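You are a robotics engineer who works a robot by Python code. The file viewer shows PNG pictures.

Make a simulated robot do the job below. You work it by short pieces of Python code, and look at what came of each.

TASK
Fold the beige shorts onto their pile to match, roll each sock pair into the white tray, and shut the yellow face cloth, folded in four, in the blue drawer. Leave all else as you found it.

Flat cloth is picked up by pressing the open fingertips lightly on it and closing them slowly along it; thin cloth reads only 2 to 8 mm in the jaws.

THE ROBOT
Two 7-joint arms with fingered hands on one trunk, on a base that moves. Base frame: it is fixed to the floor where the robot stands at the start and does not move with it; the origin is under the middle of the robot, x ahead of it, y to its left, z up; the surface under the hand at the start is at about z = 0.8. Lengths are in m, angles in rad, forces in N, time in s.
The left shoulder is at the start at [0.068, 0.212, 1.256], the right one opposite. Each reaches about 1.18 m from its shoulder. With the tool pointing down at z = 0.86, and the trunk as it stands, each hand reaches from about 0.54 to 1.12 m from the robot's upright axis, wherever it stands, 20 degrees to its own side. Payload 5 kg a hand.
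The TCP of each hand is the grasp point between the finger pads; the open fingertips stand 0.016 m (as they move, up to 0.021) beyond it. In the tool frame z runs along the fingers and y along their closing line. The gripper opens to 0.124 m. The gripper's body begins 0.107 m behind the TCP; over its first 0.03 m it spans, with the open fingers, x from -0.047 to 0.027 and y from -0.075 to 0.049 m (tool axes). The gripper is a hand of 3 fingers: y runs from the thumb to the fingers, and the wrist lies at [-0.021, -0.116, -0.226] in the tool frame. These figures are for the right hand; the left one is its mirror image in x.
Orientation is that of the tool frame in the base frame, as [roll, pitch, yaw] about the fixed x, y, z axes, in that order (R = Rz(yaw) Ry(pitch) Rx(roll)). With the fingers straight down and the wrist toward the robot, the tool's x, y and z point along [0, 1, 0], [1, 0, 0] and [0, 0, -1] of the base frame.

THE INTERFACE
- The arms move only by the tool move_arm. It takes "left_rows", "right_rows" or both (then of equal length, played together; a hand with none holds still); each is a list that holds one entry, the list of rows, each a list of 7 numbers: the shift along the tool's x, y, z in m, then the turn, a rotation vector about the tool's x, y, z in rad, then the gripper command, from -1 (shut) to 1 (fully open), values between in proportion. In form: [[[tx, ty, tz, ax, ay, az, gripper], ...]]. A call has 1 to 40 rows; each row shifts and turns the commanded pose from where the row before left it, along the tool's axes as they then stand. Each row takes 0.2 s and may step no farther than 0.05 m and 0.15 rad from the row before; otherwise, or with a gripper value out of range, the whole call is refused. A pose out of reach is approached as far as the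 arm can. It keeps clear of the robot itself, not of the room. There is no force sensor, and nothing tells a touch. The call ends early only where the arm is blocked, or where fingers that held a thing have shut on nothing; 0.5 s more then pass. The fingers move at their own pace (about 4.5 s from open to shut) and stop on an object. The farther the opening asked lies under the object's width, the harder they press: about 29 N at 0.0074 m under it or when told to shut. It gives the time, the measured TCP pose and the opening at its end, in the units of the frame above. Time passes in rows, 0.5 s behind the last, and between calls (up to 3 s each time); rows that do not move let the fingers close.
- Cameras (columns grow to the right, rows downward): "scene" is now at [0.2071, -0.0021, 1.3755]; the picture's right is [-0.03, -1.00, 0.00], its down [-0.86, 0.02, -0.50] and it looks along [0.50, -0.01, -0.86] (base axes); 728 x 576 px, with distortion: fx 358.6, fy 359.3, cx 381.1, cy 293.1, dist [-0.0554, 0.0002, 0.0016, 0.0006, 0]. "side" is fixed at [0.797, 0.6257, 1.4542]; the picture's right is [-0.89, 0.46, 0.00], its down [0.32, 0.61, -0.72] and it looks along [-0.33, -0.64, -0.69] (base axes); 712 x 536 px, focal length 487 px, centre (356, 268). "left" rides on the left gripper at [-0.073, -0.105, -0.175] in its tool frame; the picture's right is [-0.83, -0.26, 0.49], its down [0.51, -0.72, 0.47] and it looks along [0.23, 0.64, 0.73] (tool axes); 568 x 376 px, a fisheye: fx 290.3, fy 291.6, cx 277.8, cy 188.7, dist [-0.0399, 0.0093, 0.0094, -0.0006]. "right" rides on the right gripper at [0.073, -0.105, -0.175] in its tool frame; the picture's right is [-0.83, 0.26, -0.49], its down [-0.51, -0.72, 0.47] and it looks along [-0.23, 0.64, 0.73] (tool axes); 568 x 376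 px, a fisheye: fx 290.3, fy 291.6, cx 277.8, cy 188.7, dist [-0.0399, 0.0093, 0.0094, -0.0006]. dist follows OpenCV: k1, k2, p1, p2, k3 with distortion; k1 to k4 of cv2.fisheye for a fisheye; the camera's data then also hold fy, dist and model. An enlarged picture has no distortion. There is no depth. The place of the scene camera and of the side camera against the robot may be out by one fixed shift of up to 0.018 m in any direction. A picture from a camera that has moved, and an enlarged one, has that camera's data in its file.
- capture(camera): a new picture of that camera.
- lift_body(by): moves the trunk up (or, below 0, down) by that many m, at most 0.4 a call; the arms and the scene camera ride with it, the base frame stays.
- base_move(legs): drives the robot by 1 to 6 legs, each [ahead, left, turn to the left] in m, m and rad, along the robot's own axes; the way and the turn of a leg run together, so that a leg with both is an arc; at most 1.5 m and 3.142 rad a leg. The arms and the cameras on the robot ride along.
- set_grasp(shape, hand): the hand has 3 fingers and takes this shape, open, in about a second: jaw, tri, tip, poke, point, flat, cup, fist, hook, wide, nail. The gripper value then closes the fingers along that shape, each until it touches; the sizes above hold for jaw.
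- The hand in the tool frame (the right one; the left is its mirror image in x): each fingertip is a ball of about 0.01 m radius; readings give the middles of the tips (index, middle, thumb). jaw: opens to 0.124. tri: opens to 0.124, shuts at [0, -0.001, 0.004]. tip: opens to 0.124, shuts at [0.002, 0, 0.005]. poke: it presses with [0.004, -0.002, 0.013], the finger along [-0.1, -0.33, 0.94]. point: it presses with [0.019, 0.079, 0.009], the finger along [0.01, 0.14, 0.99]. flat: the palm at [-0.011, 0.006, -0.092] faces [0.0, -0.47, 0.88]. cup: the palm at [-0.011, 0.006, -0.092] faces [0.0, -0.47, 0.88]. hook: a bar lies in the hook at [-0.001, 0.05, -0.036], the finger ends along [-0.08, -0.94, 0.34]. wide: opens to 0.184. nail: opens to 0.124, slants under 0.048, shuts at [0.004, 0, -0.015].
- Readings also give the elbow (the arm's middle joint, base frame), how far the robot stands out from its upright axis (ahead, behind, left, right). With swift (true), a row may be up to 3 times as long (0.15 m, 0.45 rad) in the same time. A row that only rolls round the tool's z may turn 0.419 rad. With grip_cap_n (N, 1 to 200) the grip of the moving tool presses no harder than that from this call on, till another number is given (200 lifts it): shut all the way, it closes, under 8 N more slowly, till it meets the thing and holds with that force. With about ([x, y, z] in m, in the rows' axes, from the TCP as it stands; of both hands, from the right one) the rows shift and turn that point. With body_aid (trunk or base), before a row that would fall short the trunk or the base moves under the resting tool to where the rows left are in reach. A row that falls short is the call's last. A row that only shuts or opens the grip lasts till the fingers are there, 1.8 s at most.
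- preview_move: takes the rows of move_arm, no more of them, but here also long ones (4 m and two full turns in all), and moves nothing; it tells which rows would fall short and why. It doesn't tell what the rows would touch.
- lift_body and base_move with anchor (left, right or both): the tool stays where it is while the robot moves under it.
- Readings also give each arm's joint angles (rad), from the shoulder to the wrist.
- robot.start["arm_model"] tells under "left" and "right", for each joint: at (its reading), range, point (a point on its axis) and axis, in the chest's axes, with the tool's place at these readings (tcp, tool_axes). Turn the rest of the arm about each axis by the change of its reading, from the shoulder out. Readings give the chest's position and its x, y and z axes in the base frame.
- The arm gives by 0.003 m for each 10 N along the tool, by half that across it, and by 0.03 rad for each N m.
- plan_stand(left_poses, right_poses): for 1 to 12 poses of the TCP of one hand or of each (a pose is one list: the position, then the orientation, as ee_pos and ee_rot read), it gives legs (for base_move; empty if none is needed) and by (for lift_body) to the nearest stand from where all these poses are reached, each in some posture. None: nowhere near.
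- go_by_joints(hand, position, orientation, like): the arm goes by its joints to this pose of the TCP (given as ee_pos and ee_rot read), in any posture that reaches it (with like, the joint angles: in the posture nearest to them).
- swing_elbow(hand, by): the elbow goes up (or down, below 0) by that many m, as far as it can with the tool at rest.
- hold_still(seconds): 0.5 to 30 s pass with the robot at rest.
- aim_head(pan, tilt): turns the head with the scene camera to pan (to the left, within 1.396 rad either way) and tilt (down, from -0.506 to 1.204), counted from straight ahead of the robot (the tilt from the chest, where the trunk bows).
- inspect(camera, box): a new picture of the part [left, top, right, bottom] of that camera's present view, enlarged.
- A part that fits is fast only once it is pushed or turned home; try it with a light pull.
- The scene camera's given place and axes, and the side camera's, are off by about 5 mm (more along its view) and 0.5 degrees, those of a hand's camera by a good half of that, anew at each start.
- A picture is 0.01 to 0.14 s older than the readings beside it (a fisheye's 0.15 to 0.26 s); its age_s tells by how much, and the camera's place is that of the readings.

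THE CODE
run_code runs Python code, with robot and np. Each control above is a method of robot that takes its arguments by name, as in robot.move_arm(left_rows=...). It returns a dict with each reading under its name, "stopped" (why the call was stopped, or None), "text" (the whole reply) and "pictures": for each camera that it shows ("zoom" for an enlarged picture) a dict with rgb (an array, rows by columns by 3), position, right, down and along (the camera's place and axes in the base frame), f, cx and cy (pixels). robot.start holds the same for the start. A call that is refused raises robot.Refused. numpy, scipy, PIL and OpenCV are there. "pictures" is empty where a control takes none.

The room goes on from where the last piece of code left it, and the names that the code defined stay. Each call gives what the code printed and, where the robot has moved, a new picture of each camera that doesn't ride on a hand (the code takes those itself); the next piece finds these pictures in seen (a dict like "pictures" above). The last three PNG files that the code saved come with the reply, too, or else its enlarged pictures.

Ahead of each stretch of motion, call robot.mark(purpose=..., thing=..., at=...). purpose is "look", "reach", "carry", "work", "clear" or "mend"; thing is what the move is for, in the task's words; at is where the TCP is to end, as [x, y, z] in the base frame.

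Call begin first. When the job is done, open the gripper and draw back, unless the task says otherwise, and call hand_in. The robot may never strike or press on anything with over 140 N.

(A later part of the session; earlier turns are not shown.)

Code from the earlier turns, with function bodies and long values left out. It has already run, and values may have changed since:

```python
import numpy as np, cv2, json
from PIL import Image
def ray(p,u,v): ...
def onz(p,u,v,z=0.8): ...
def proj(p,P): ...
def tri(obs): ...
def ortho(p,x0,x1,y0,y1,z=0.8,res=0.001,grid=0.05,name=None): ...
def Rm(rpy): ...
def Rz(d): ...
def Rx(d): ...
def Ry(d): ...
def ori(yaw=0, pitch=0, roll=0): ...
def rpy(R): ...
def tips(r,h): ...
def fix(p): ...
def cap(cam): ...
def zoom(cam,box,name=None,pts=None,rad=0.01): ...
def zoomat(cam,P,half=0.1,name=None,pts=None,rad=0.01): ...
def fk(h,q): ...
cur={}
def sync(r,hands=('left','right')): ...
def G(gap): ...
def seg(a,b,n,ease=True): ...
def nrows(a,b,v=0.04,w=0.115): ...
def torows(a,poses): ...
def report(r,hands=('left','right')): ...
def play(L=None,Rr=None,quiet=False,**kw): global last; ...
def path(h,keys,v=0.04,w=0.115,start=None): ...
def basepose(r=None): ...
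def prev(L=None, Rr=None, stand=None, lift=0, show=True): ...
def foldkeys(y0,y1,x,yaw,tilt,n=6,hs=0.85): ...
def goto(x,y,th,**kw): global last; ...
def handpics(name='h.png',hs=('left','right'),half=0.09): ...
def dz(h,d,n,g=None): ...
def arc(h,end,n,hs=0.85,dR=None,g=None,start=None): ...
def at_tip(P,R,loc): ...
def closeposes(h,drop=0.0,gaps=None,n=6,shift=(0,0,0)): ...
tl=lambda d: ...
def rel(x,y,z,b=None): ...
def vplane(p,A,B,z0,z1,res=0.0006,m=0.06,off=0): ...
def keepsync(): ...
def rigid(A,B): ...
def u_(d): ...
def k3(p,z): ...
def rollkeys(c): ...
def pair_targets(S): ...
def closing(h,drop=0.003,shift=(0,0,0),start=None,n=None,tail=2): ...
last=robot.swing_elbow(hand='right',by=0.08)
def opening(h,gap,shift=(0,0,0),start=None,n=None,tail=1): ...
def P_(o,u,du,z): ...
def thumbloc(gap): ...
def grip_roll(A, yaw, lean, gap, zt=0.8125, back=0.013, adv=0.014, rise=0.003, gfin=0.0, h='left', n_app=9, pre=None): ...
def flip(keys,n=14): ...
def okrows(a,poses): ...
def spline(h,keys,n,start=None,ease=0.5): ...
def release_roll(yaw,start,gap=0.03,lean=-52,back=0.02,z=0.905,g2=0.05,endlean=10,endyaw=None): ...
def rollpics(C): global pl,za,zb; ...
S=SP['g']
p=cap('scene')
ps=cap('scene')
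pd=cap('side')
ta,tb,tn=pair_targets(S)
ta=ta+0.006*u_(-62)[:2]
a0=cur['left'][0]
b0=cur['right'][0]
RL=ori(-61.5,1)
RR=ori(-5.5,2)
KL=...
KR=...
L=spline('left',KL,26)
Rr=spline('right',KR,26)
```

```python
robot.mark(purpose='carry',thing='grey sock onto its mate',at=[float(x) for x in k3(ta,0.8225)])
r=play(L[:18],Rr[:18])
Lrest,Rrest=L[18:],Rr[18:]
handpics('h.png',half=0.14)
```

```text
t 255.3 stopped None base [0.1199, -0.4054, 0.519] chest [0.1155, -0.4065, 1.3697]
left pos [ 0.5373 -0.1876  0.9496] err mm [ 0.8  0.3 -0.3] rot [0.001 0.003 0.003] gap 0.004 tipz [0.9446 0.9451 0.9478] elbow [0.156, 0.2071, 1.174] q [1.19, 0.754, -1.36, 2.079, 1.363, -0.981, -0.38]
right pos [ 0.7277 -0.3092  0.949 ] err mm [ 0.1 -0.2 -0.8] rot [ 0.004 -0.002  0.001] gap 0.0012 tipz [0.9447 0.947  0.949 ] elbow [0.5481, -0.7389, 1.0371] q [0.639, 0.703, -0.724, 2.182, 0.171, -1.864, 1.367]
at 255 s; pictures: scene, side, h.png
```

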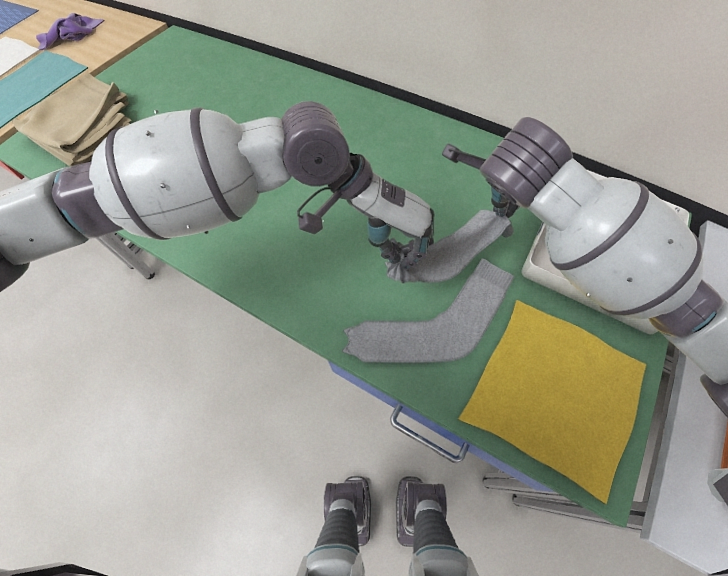

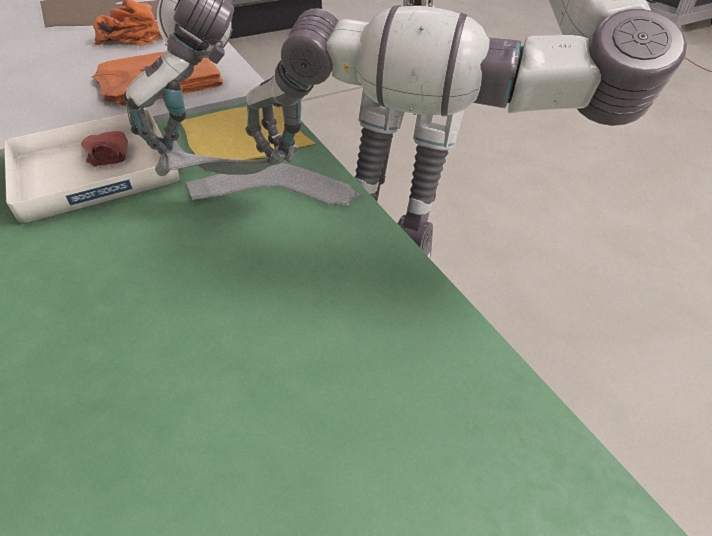

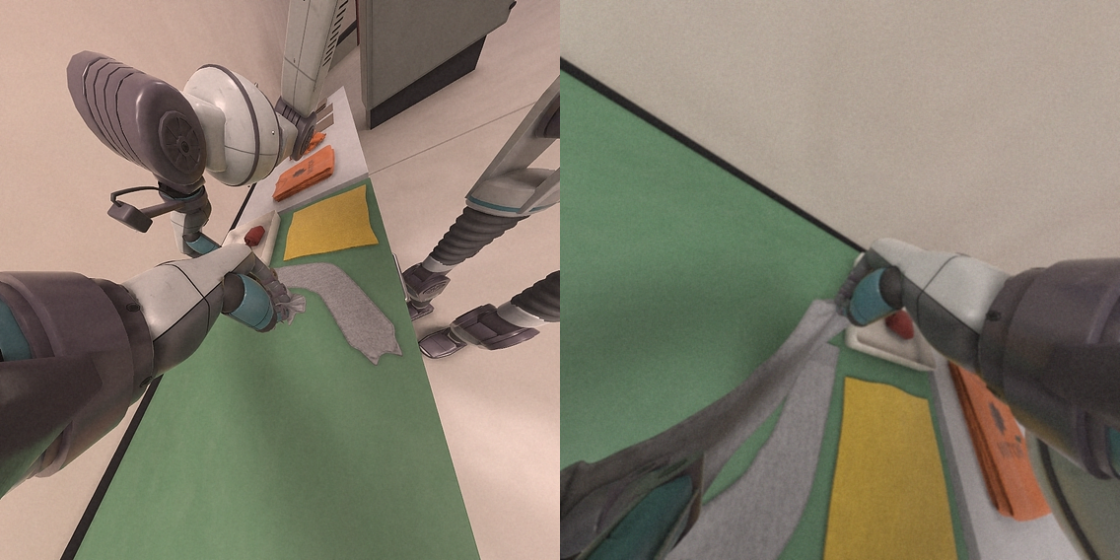

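```python
L=spline('left',[(k3(ta-0.03*tn+[0.02,0.01],0.945),RL,-1),(k3(ta-0.05*tn,0.915),RL,-1)],9)
Rr=spline('right',[(k3(tb-0.03*tn+[0.02,0.01],0.945),RR,-1),(k3(tb-0.05*tn,0.915),RR,-1)],9)
prev(L,Rr)
r=play(L,Rr)
C=k3((ta+tb)/2,0.85)
zoomat('side',C,0.16,'z1.png'); zoomat('scene',C,0.2,'z2.png'); handpics('h.png',half=0.14)
```

```text
every row is in reach
t 258.8 stopped None base [0.1199, -0.4054, 0.519] chest [0.1141, -0.4075, 1.3699]
left pos [ 0.4116 -0.2741  0.9158] err mm [ 0.8 -0.4  0.8] rot [0.002 0.004 0.003] gap 0.0028 tipz [0.9112 0.9113 0.9134] elbow [0.1089, 0.1971, 1.1312] q [1.03, 0.792, -1.447, 2.36, 0.995, -0.979, -0.089]
right pos [ 0.6034 -0.3947  0.9146] err mm [-0.8 -0.2 -0.4] rot [0.002 0.001 0.002] gap 0.0012 tipz [0.9103 0.9126 0.9146] elbow [0.484, -0.838, 1.0452] q [0.368, 0.857, -0.756, 2.456, 0.058, -1.876, 1.527]
at 259 s; pictures: scene, side, z1.png, z2.png, h.png
```

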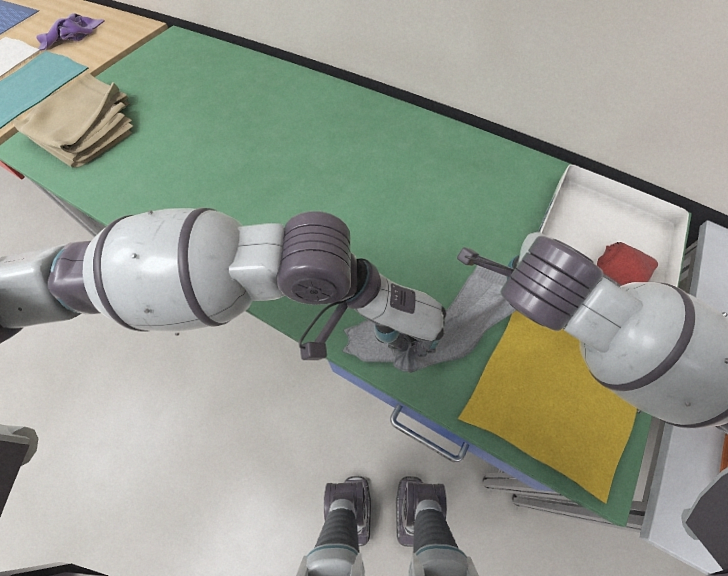

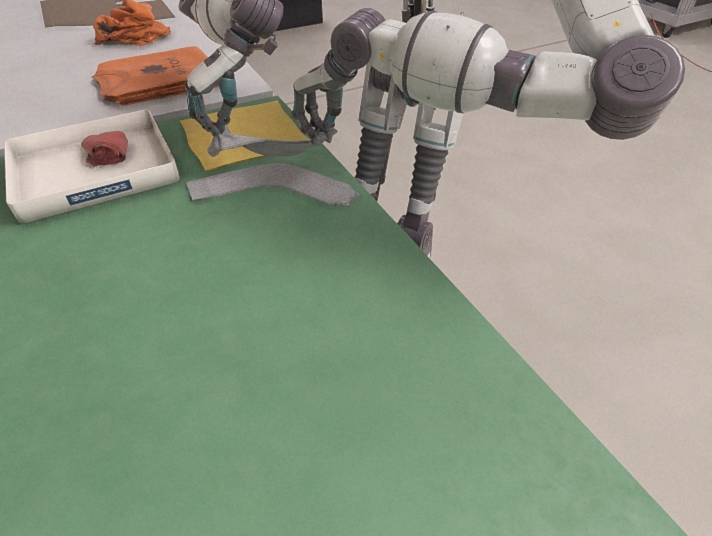

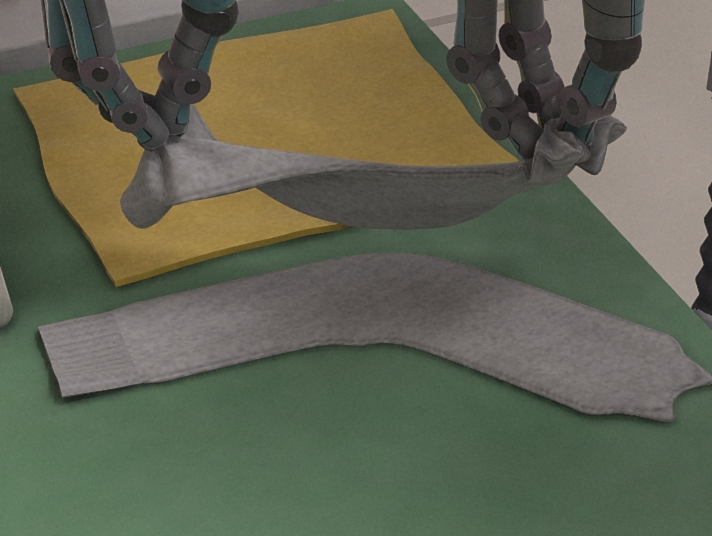

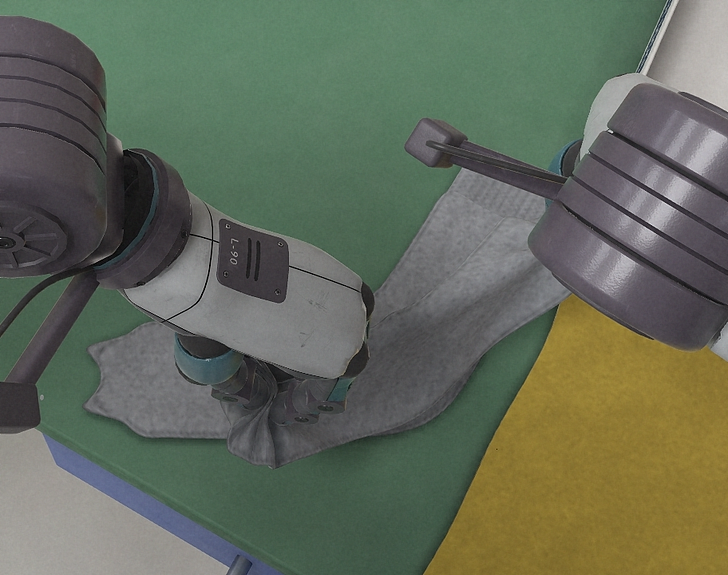

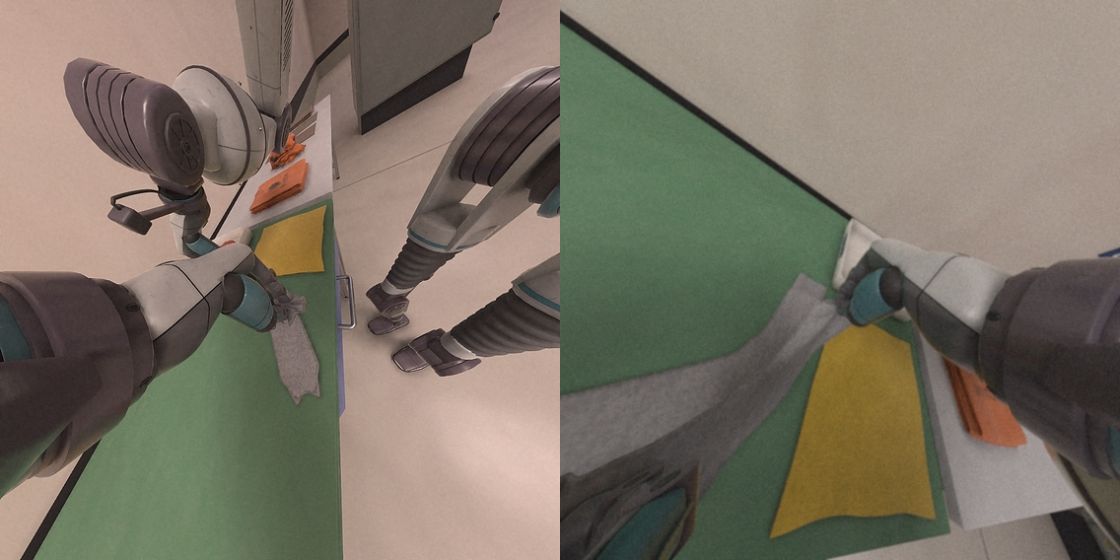

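```python
C=k3((ta+tb)/2,0.85)
z1=zoomat('side',C,0.16); z2=zoomat('scene',C,0.2)
print(tri([(z1,400,228),(z2,425,418)]))
print(tri([(z1,435,226),(z2,400,430)]))
for (u,v) in [(400,228),(440,224),(370,165),(140,225)]:
    o,d=ray(z1,u,v); 
    for off in (0.05,0.07):
        t=((ta-off*tn-o[:2])@tn)/(d[:2]@tn); print((u,v),off,o+t*d)
print(onz(z1,395,255,0.8),onz(z2,440,408,0.8))
```

```text
(array([ 0.4816, -0.3708,  0.8208]), [0.0002468535141582584, 0.00024685351415827314])
(array([ 0.4635, -0.3589,  0.8238]), [0.0011055511102183594, 0.0011055511102183414])
(400, 228) 0.05 [ 0.4949 -0.3277  0.8473]
(400, 228) 0.07 [ 0.4887 -0.3475  0.8351]
(440, 224) 0.05 [ 0.4742 -0.3144  0.8514]
(440, 224) 0.07 [ 0.4675 -0.3339  0.8392]
(370, 165) 0.05 [ 0.506  -0.3349  0.8885]
(370, 165) 0.07 [ 0.5    -0.3548  0.877 ]
(140, 225) 0.05 [ 0.63   -0.4146  0.8408]
(140, 225) 0.07 [ 0.6266 -0.4361  0.8284]
[ 0.4854 -0.3751  0.8   ] [ 0.5019 -0.3783  0.8   ]
at 259 s; pictures: 541_zoom.png, 543_zoom.png
```

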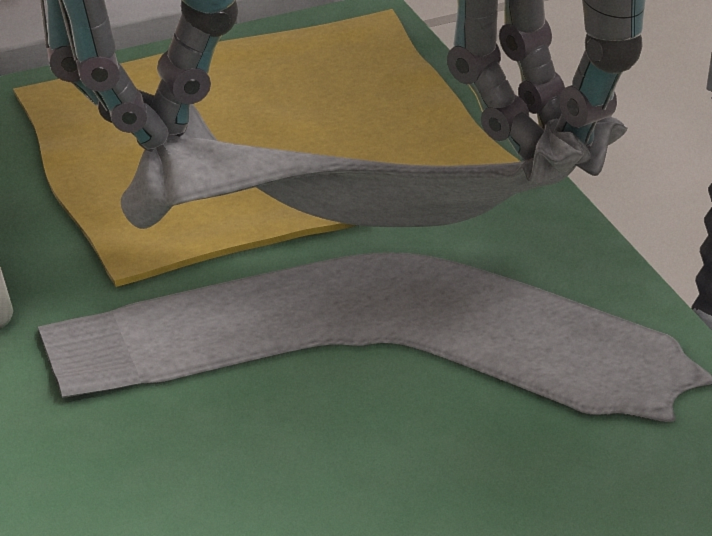

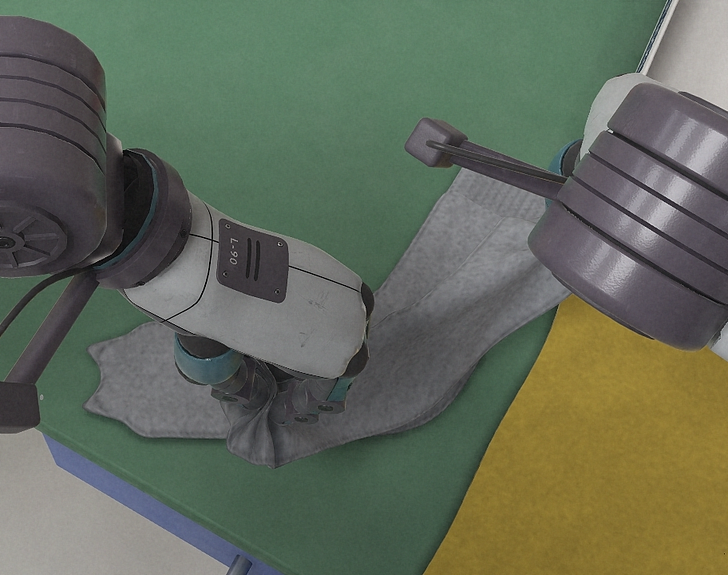

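```python
e=(tb-ta)/np.linalg.norm(tb-ta)
L=spline('left',[(k3(ta-0.06*tn+0.012*e,0.889),RL,-1),(k3(ta-0.025*tn+0.017*e,0.856),RL,-1),(k3(ta,0.8235),RL,-1)],12)
Rr=spline('right',[(k3(tb-0.055*tn+0.013*e,0.889),RR,-1),(k3(tb-0.016*tn+0.018*e,0.856),RR,-1),(k3(tb,0.822),RR,-1)],12)
prev(L,Rr)
r=play(L,Rr)
C=k3((ta+tb)/2,0.82)
zoomat('side',C,0.16,'z1.png'); zoomat('scene',C,0.2,'z2.png'); handpics('h.png',half=0.14)
```

```text
every row is in reach
t 262.2 stopped None base [0.1199, -0.4054, 0.519] chest [0.114, -0.4073, 1.3702]
left pos [ 0.438  -0.232   0.8236] err mm [ 0.2 -0.4  0.1] rot [-0.     0.004  0.003] gap 0.0024 tipz [0.819  0.8191 0.8212] elbow [0.091, 0.1921, 1.1191] q [0.976, 0.806, -1.494, 2.152, 1.047, -0.822, -0.307]
right pos [ 0.6307 -0.3534  0.8217] err mm [-0.5 -1.  -0.3] rot [0.    0.001 0.002] gap 0.0012 tipz [0.8173 0.8197 0.8217] elbow [0.4717, -0.8039, 1.0132] q [0.375, 0.759, -0.84, 2.22, -0.04, -1.716, 1.536]
at 262 s; pictures: scene, side, z1.png, z2.png, h.png
```

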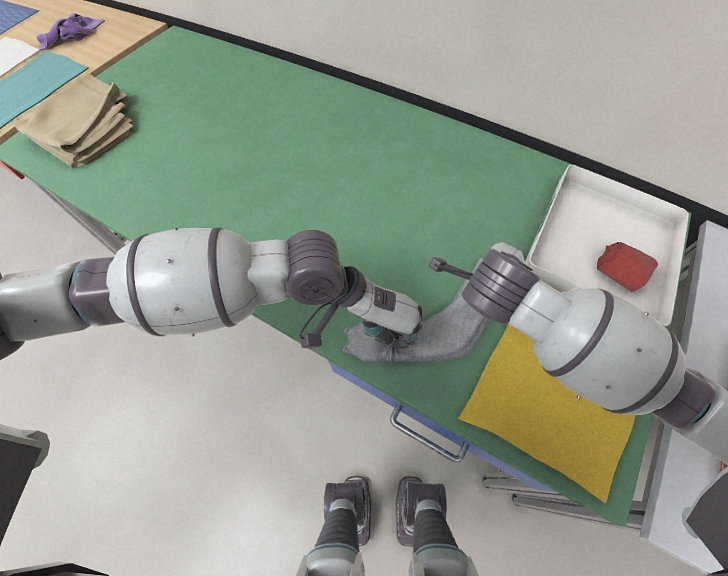

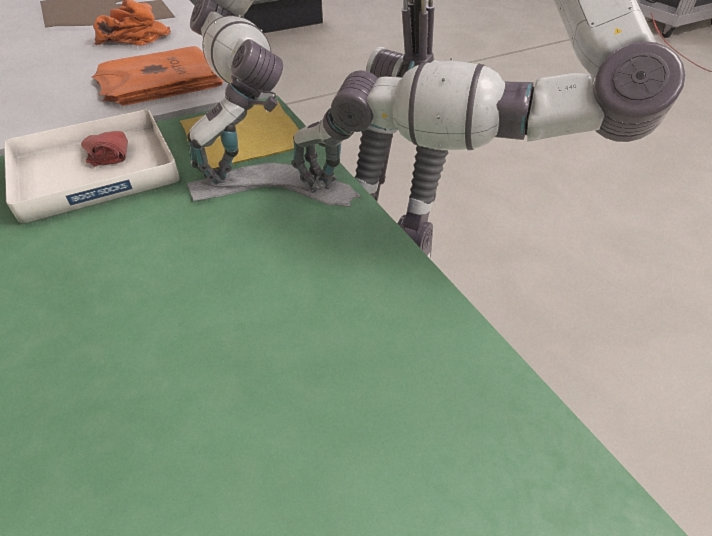

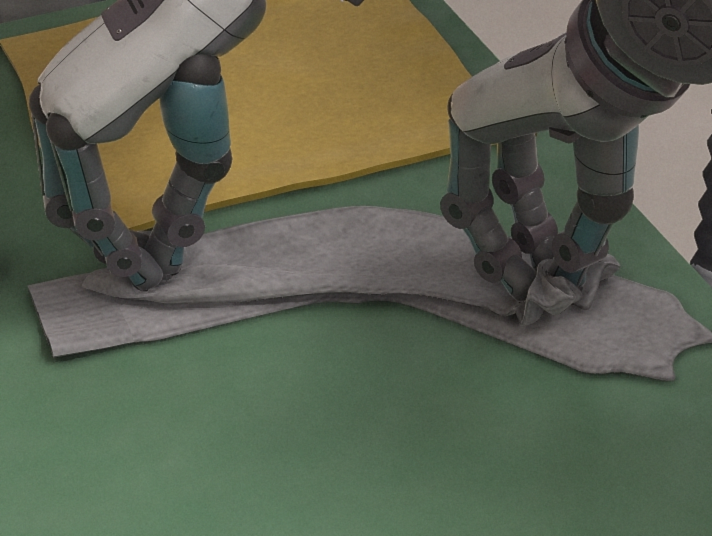

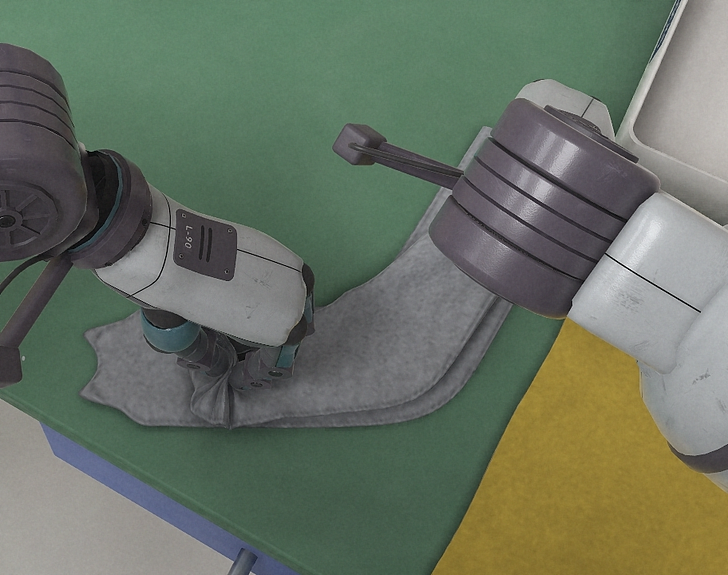

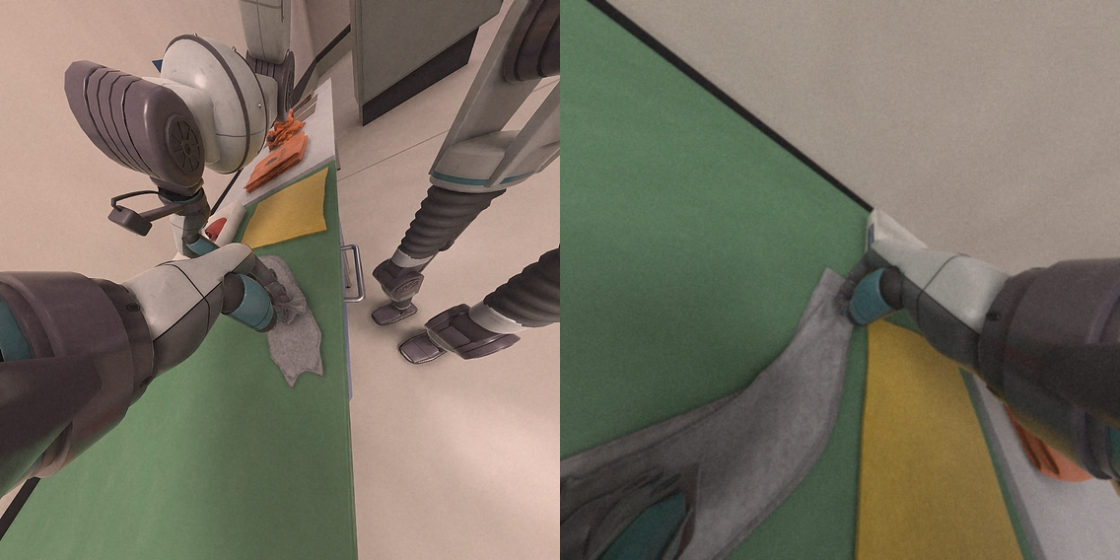

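```python
robot.mark(purpose='clear',thing='grey socks',at=[0.41,-0.18,0.90])
uL=u_(-61.5); uR=u_(-5.5)
L=opening('left',0.08,-0.04*uL+[0,0,0.001],tail=1)
Rr=opening('right',0.05,0.025*uR,tail=1)
L+=spline('left',[(L[-1][0]+[0,0,0.03]-0.004*uL,None,G(0.08)),(np.array([0.42,-0.19,0.91]),ori(-61.5,3),G(0.07))],7,start=L[-1])
Rr+=spline('right',[(Rr[-1][0]+[0.002,0,0.04],None,G(0.06)),(np.array([0.70,-0.42,0.97]),ori(10),G(0.09)),(np.array([0.82,-0.56,1.02]),ori(30),1)],len(L)-len(Rr),start=Rr[-1])
print(len(L),len(Rr))
t=prev(L,Rr)
if t.startswith('every'):
    r=play(L,Rr)
C=np.array([0.43,-0.22,0.805])
zb=zoomat('side',C,0.09,'z1.png'); za=zoomat('scene',C,0.14,'z2.png'); pl=zoomat('left',C,0.12)
Image.fromarray(np.hstack([ortho(p,0.33,0.75,-0.45,-0.08,z=0.805,res=0.0007,grid=0.02) for p in (cap('scene'),zoomat('side',(0.54,-0.27,0.8),0.17),cap('left'))])).save('o.png')
```

```text
22 22
every row is in reach
t 267.2 stopped None base [0.1199, -0.4054, 0.519] chest [0.1135, -0.4075, 1.3707]
left pos [ 0.4199 -0.1897  0.9097] err mm [-0.1  0.3 -0.3] rot [-0.001  0.005  0.002] gap 0.07 tipz [0.9074 0.9063 0.9047] elbow [0.052, 0.2272, 1.1801] q [1.068, 0.956, -1.438, 2.281, 1.237, -0.838, -0.367]
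right pos [ 0.8201 -0.5612  1.0195] err mm [ 0.1 -1.2 -0.5] rot [-0.     0.001 -0.   ] gap 0.118 tipz [1.0149 1.0147 1.0173] elbow [0.4971, -0.983, 1.3951] q [0.297, 1.655, -0.468, 2.121, 0.972, -0.721, 0.822]
at 267 s; pictures: scene, side, z1.png, z2.png, o.png
```

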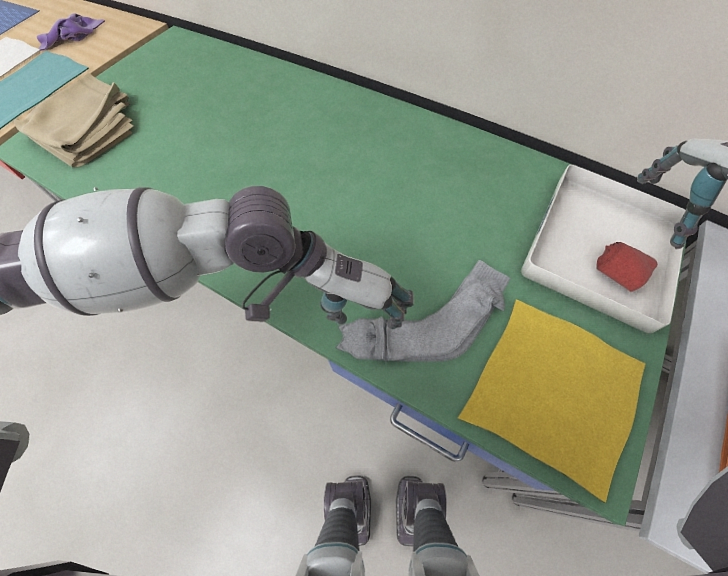

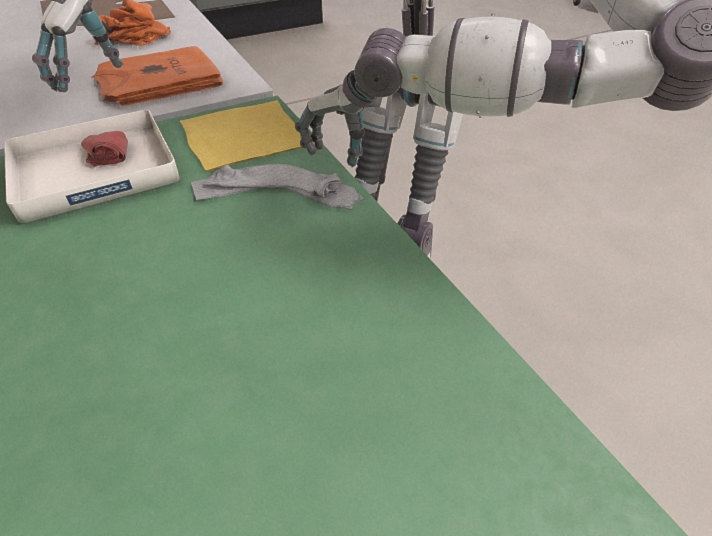

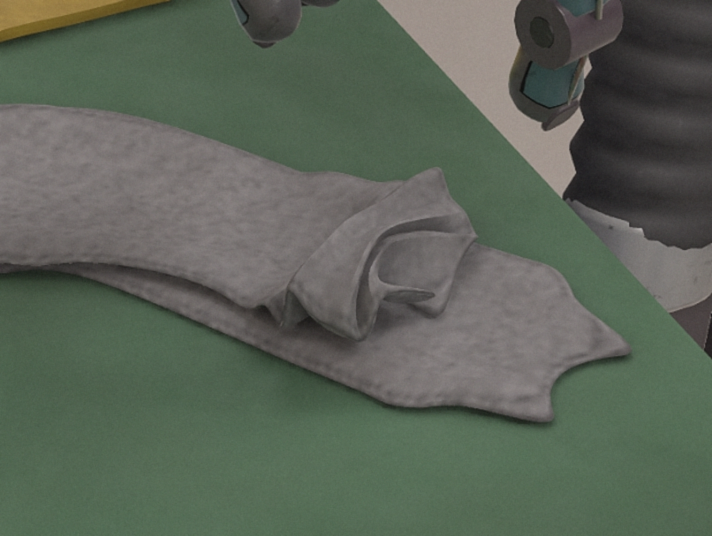

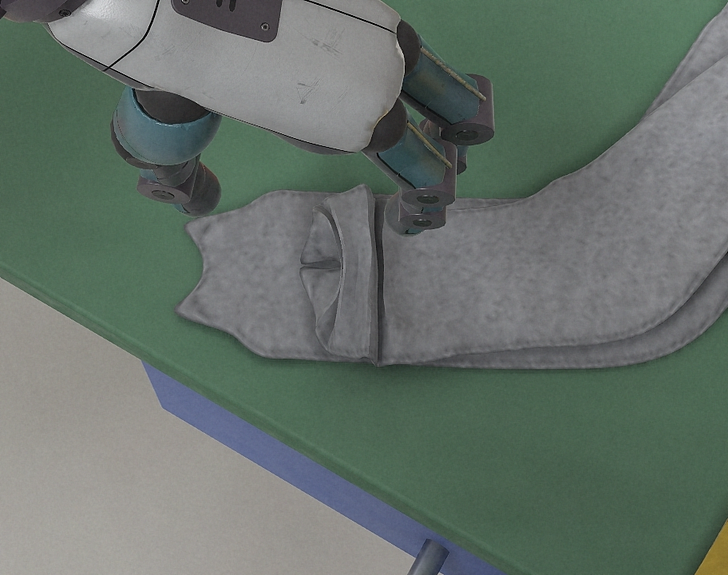

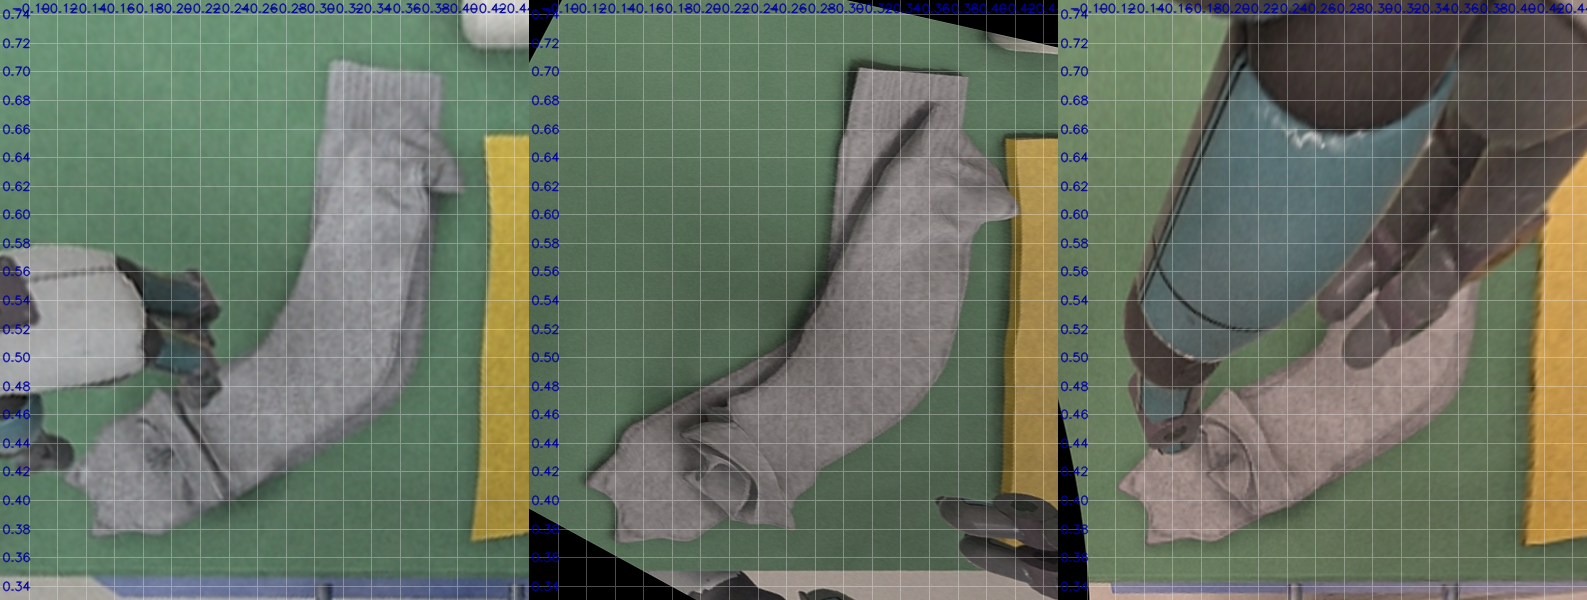

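```python
C=np.array([0.425,-0.205,0.812])
zb=zoomat('side',C,0.05,'z1.png'); za=zoomat('scene',C,0.07,'z2.png'); pl=zoomat('left',C,0.06,'z3.png')
```

```text
at 267 s; pictures: z1.png, z2.png, z3.png
```

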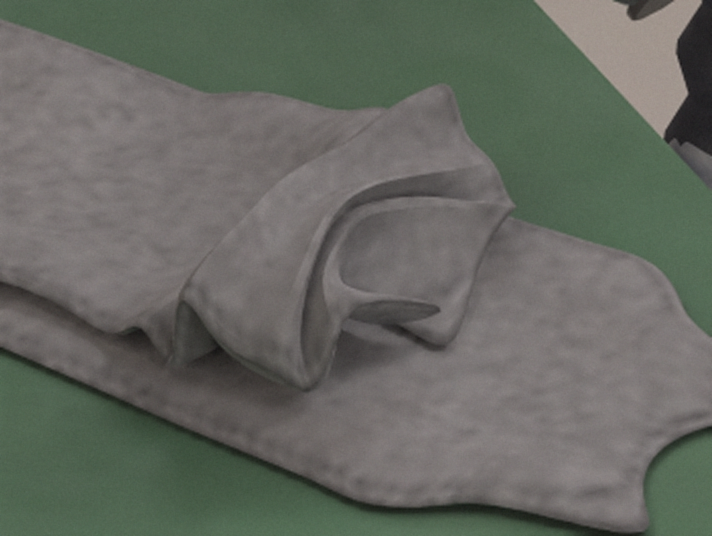

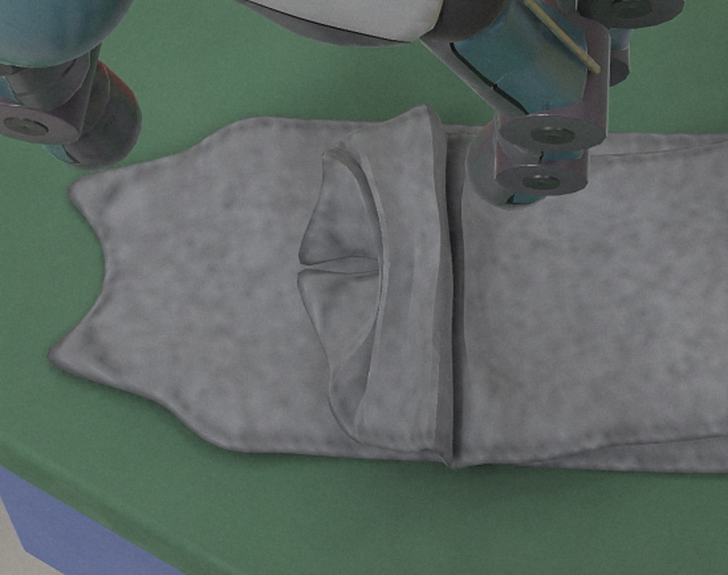

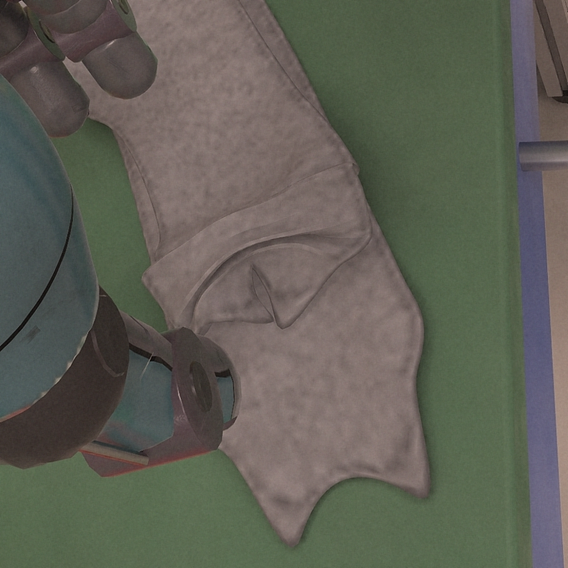

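```python
u=u_(-61.5); v=u_(28.5); O=np.array([0.398,-0.150,0])
def show(n,obs):
    P,e=tri(obs); print(n,P,'du',round((P-O)@u,4),'dv',round((P-O)@v,4),np.round(e,4))
show('spikeA',[(za,299,263),(zb,440,310),(pl,272,321)])
show('spikeB',[(za,298,274),(zb,445,346),(pl,282,328)])
show('notch',[(za,378,265),(zb,345,298),(pl,252,264)])
show('ridge left corner',[(za,424,106),(zb,183,300),(pl,143,275)])
show('ridge right corner',[(za,440,455),(zb,443,85),(pl,352,165)])
show('back left corner',[(za,345,140),(zb,315,388)])
show('back right corner',[(za,358,440),(zb,514,207),(pl,370,232)])
show('ridge mid',[(za,445,290),(zb,285,177),(pl,243,208)])
show('back mid',[(za,384,280),(zb,345,197),(pl,250,240)])
show('low spike L',[(za,70,185),(zb,648,530),(pl,290,547)])
show('low spike R',[(za,49,358),(pl,428,497)])
show('low notch',[(za,106,272),(zb,655,455),(pl,358,477)])
```

```text
spikeA [ 0.4202 -0.1854  0.813 ] du 0.0417 dv 0.0026 [0.0032 0.0014 0.0024]
spikeB [ 0.4198 -0.185   0.8052] du 0.0411 dv 0.0024 [0.0034 0.0014 0.0024]
notch [ 0.4311 -0.2033  0.8093] du 0.0627 dv 0.0037 [0.0021 0.0011 0.0012]
ridge left corner [ 0.4669 -0.1946  0.8248] du 0.072 dv 0.0393 [0.0029 0.0012 0.0021]
ridge right corner [ 0.3933 -0.2392  0.8215] du 0.0761 dv -0.0467 [0.0038 0.002  0.0036]
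back left corner [ 0.4525 -0.1783  0.8127] du 0.0509 dv 0.0344 [0.0045 0.0045]
back right corner [ 0.3901 -0.2187  0.8066] du 0.0566 dv -0.0398 [0.004  0.0025 0.0018]
ridge mid [ 0.4314 -0.2222  0.8226] du 0.0794 dv -0.0051 [0.0009 0.002  0.0027]
back mid [ 0.4256 -0.209   0.8249] du 0.065 dv -0.0039 [0.0006 0.0014 0.0019]
low spike L [ 0.4114 -0.1219  0.8025] du -0.0183 dv 0.0252 [0.0047 0.0024 0.0025]
low spike R [ 0.3752 -0.1411  0.7893] du -0.0187 dv -0.0158 [0.0026 0.0026]
low notch [ 0.3961 -0.1435  0.7995] du -0.0066 dv 0.0014 [0.005  0.0006 0.0051]
at 267 s; pictures: none, as the robot has not moved
```

```python
C2=np.array([0.65,-0.365,0.808])
cb=zoomat('side',C2,0.06,'z1.png'); ca=zoomat('scene',C2,0.08,'z2.png'); cr=zoomat('right',C2,0.07,'z3.png')
```

```text
at 267 s; pictures: z1.png, z2.png, z3.png
```

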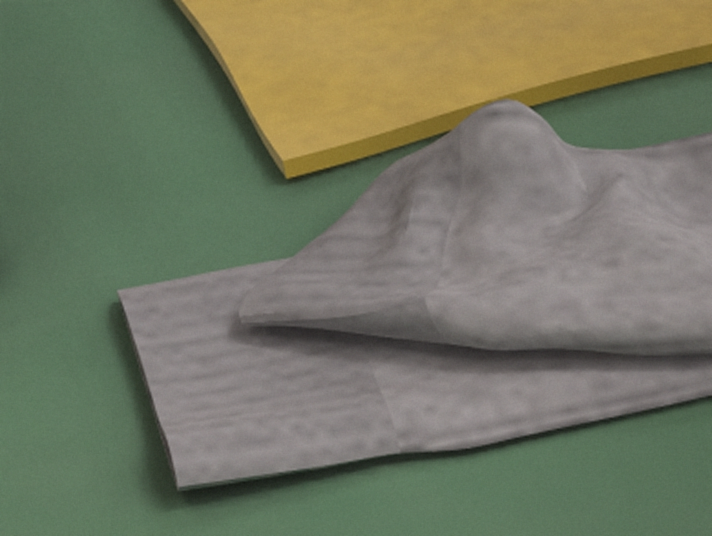

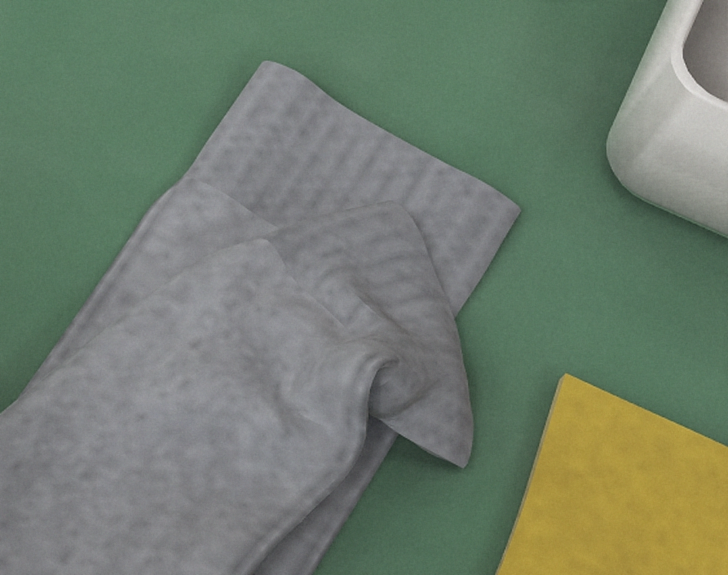

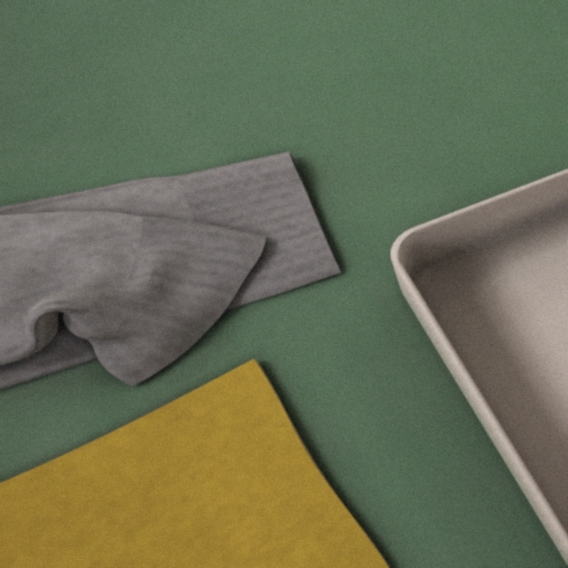

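```python
yaw=-62; u=u_(yaw); v=u_(yaw+90)
gap=0.046
R=ori(yaw,4.5)
pc=O+0.0175*u+0.002*v; pc[2]=0.8168
app=spline('left',[(pc-0.006*u+[0,0,0.03],R,G(gap)),(pc,R,G(gap))],8)
cl=closing('left',0.003,0.02*u,start=app[-1])
p1=cl[-1][0]
fl=spline('left',[(P_(p1,u,0.01,0.840),ori(yaw,-8),-1),(P_(p1,u,0.042,0.856),ori(yaw,-32),-1),(P_(p1,u,0.084,0.835),ori(yaw,-52),-1)],14,start=cl[-1])
rl=release_roll(yaw,fl[-1],endyaw=-55)
prev(app+cl+fl); prev(fl[-1:]+rl)
robot.mark(purpose='reach',thing='toes of the grey sock pair',at=[float(x) for x in pc])
r=play(app)
print(tips(r,'left'), (tips(r,'left')-O)@u)
C=np.array([0.42,-0.19,0.812])
zb=zoomat('side',C,0.07,'z1.png'); handpics('h.png',('left',))
```

```text
every row is in reach
every row is in reach
t 269.2 stopped None base [0.1199, -0.4054, 0.519] chest [0.114, -0.4074, 1.3697]
left pos [ 0.4081 -0.1635  0.8186] err mm [0.1 1.  1.8] rot [0.004 0.007 0.001] gap 0.0472 tipz [0.8153 0.8153 0.8133] elbow [0.0271, 0.2201, 1.1612] q [0.979, 0.976, -1.503, 2.14, 1.271, -0.688, -0.579]
[[ 0.4153 -0.1963  0.8153]
 [ 0.4378 -0.1854  0.8153]
 [ 0.3928 -0.1329  0.8133]] [ 0.049   0.05   -0.0176]
at 269 s; pictures: scene, side, z1.png, h.png
```

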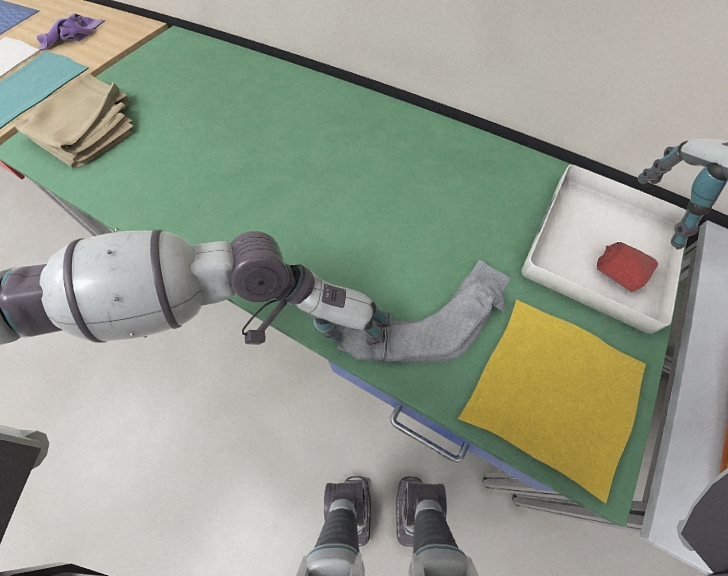

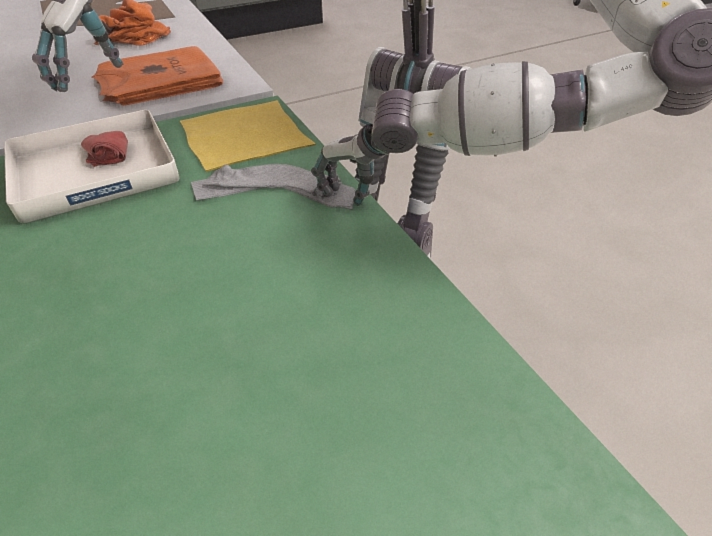

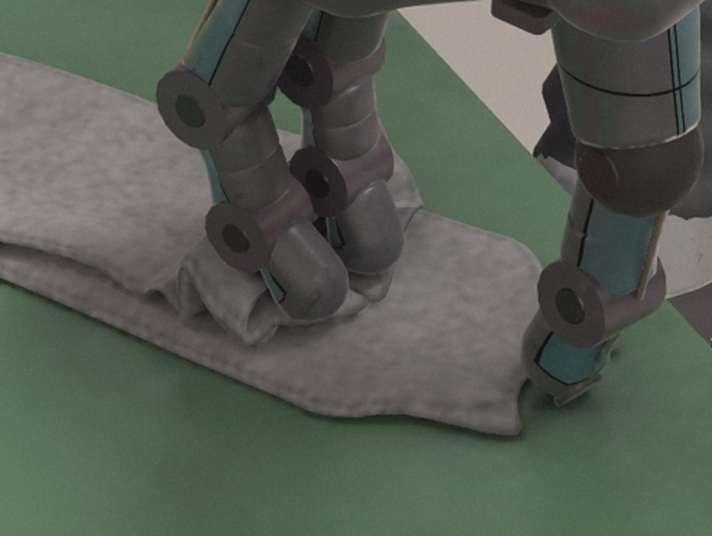

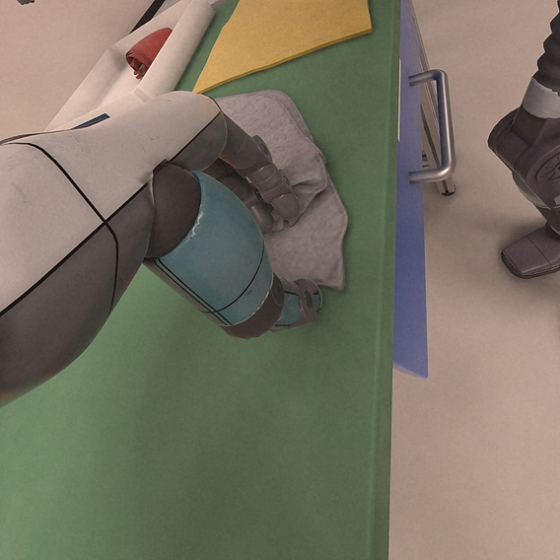

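```python
robot.mark(purpose='work',thing='roll the grey sock pair',at=[float(x) for x in fl[-1][0]])
st=[cur['left'][0]+[0,0,-0.0016],ori(yaw,8),cur['left'][2]]
cl=[st]+closing('left',0.0025,0.02*u,start=st)
r=play(cl)
zb=zoomat('side',C,0.07,'z1.png'); handpics('h.png',('left',))
```

```text
t 271.8 stopped None base [0.1199, -0.4054, 0.519] chest [0.1144, -0.4074, 1.3695]
left pos [ 0.4173 -0.1824  0.8142] err mm [-0.1 -0.2  1.5] rot [0.    0.    0.002] gap 0.0056 tipz [0.8126 0.8142 0.815 ] elbow [0.0311, 0.2151, 1.149] q [0.953, 0.955, -1.497, 2.119, 1.311, -0.627, -0.632]
at 272 s; pictures: scene, side, z1.png, h.png
```

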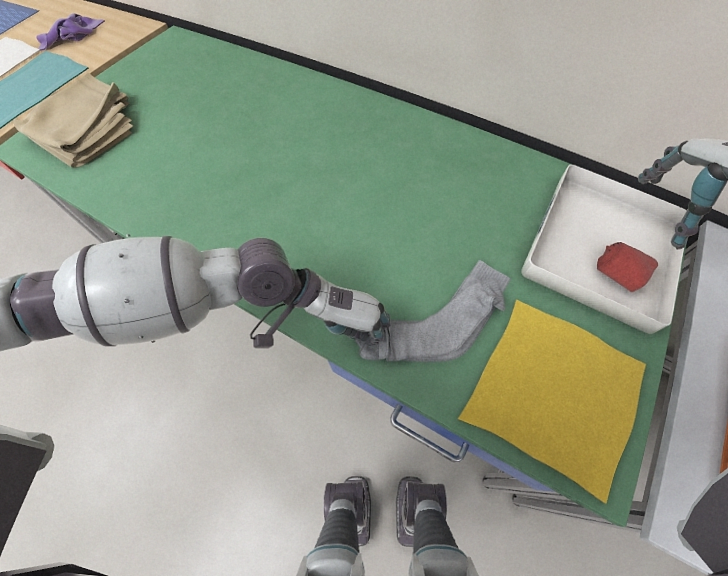

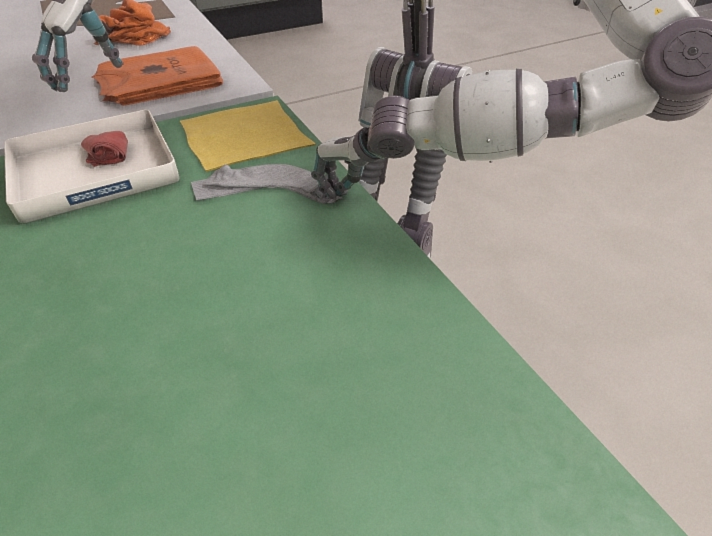

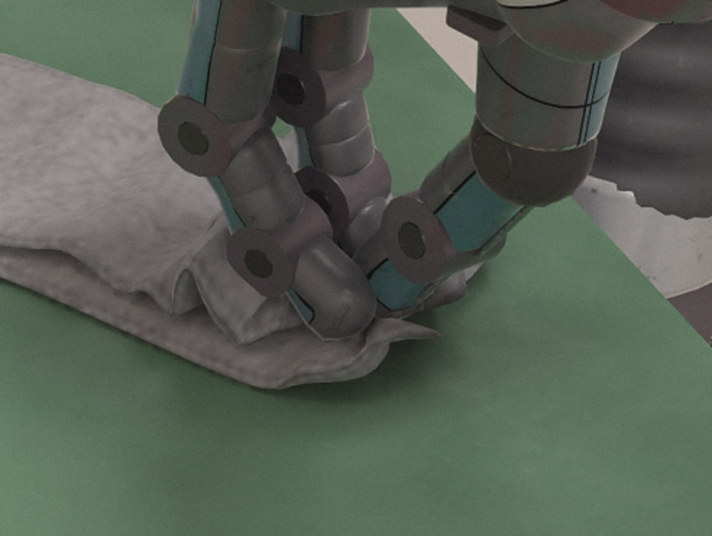

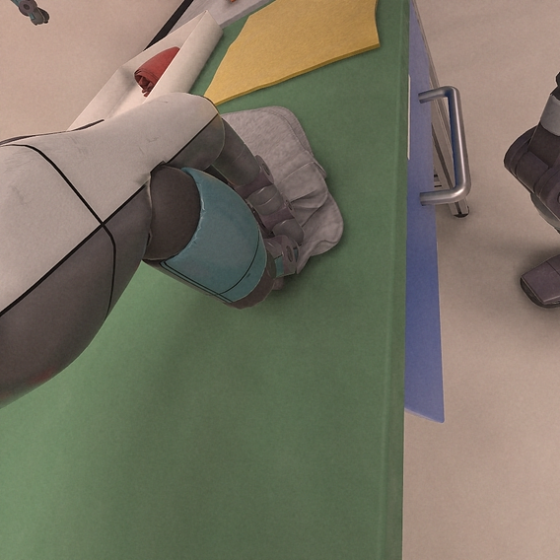

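```python
p1=cur['left'][0].copy()
fl=spline('left',[(P_(p1,u,0.010,0.842),ori(yaw,-6),-1),(P_(p1,u,0.045,0.860),ori(yaw,-30),-1),(P_(p1,u,0.092,0.836),ori(yaw,-52),-1)],14)
r=play(fl)
C=P_(p1,u,0.06,0.812)
zb=zoomat('side',C,0.08,'z1.png'); handpics('h.png',('left',))
```

```text
t 275.3 stopped None base [0.1199, -0.4054, 0.519] chest [0.1145, -0.4073, 1.37]
left pos [ 0.4612 -0.2635  0.8362] err mm [ 0.6 -0.1  0.2] rot [ 0.001 -0.003  0.003] gap 0.0016 tipz [0.8308 0.8302 0.8354] elbow [0.3391, 0.0501, 1.1151] q [1.201, 0.229, -1.705, 1.883, 1.009, -1.766, 0.115]
at 275 s; pictures: scene, side, z1.png, h.png
```

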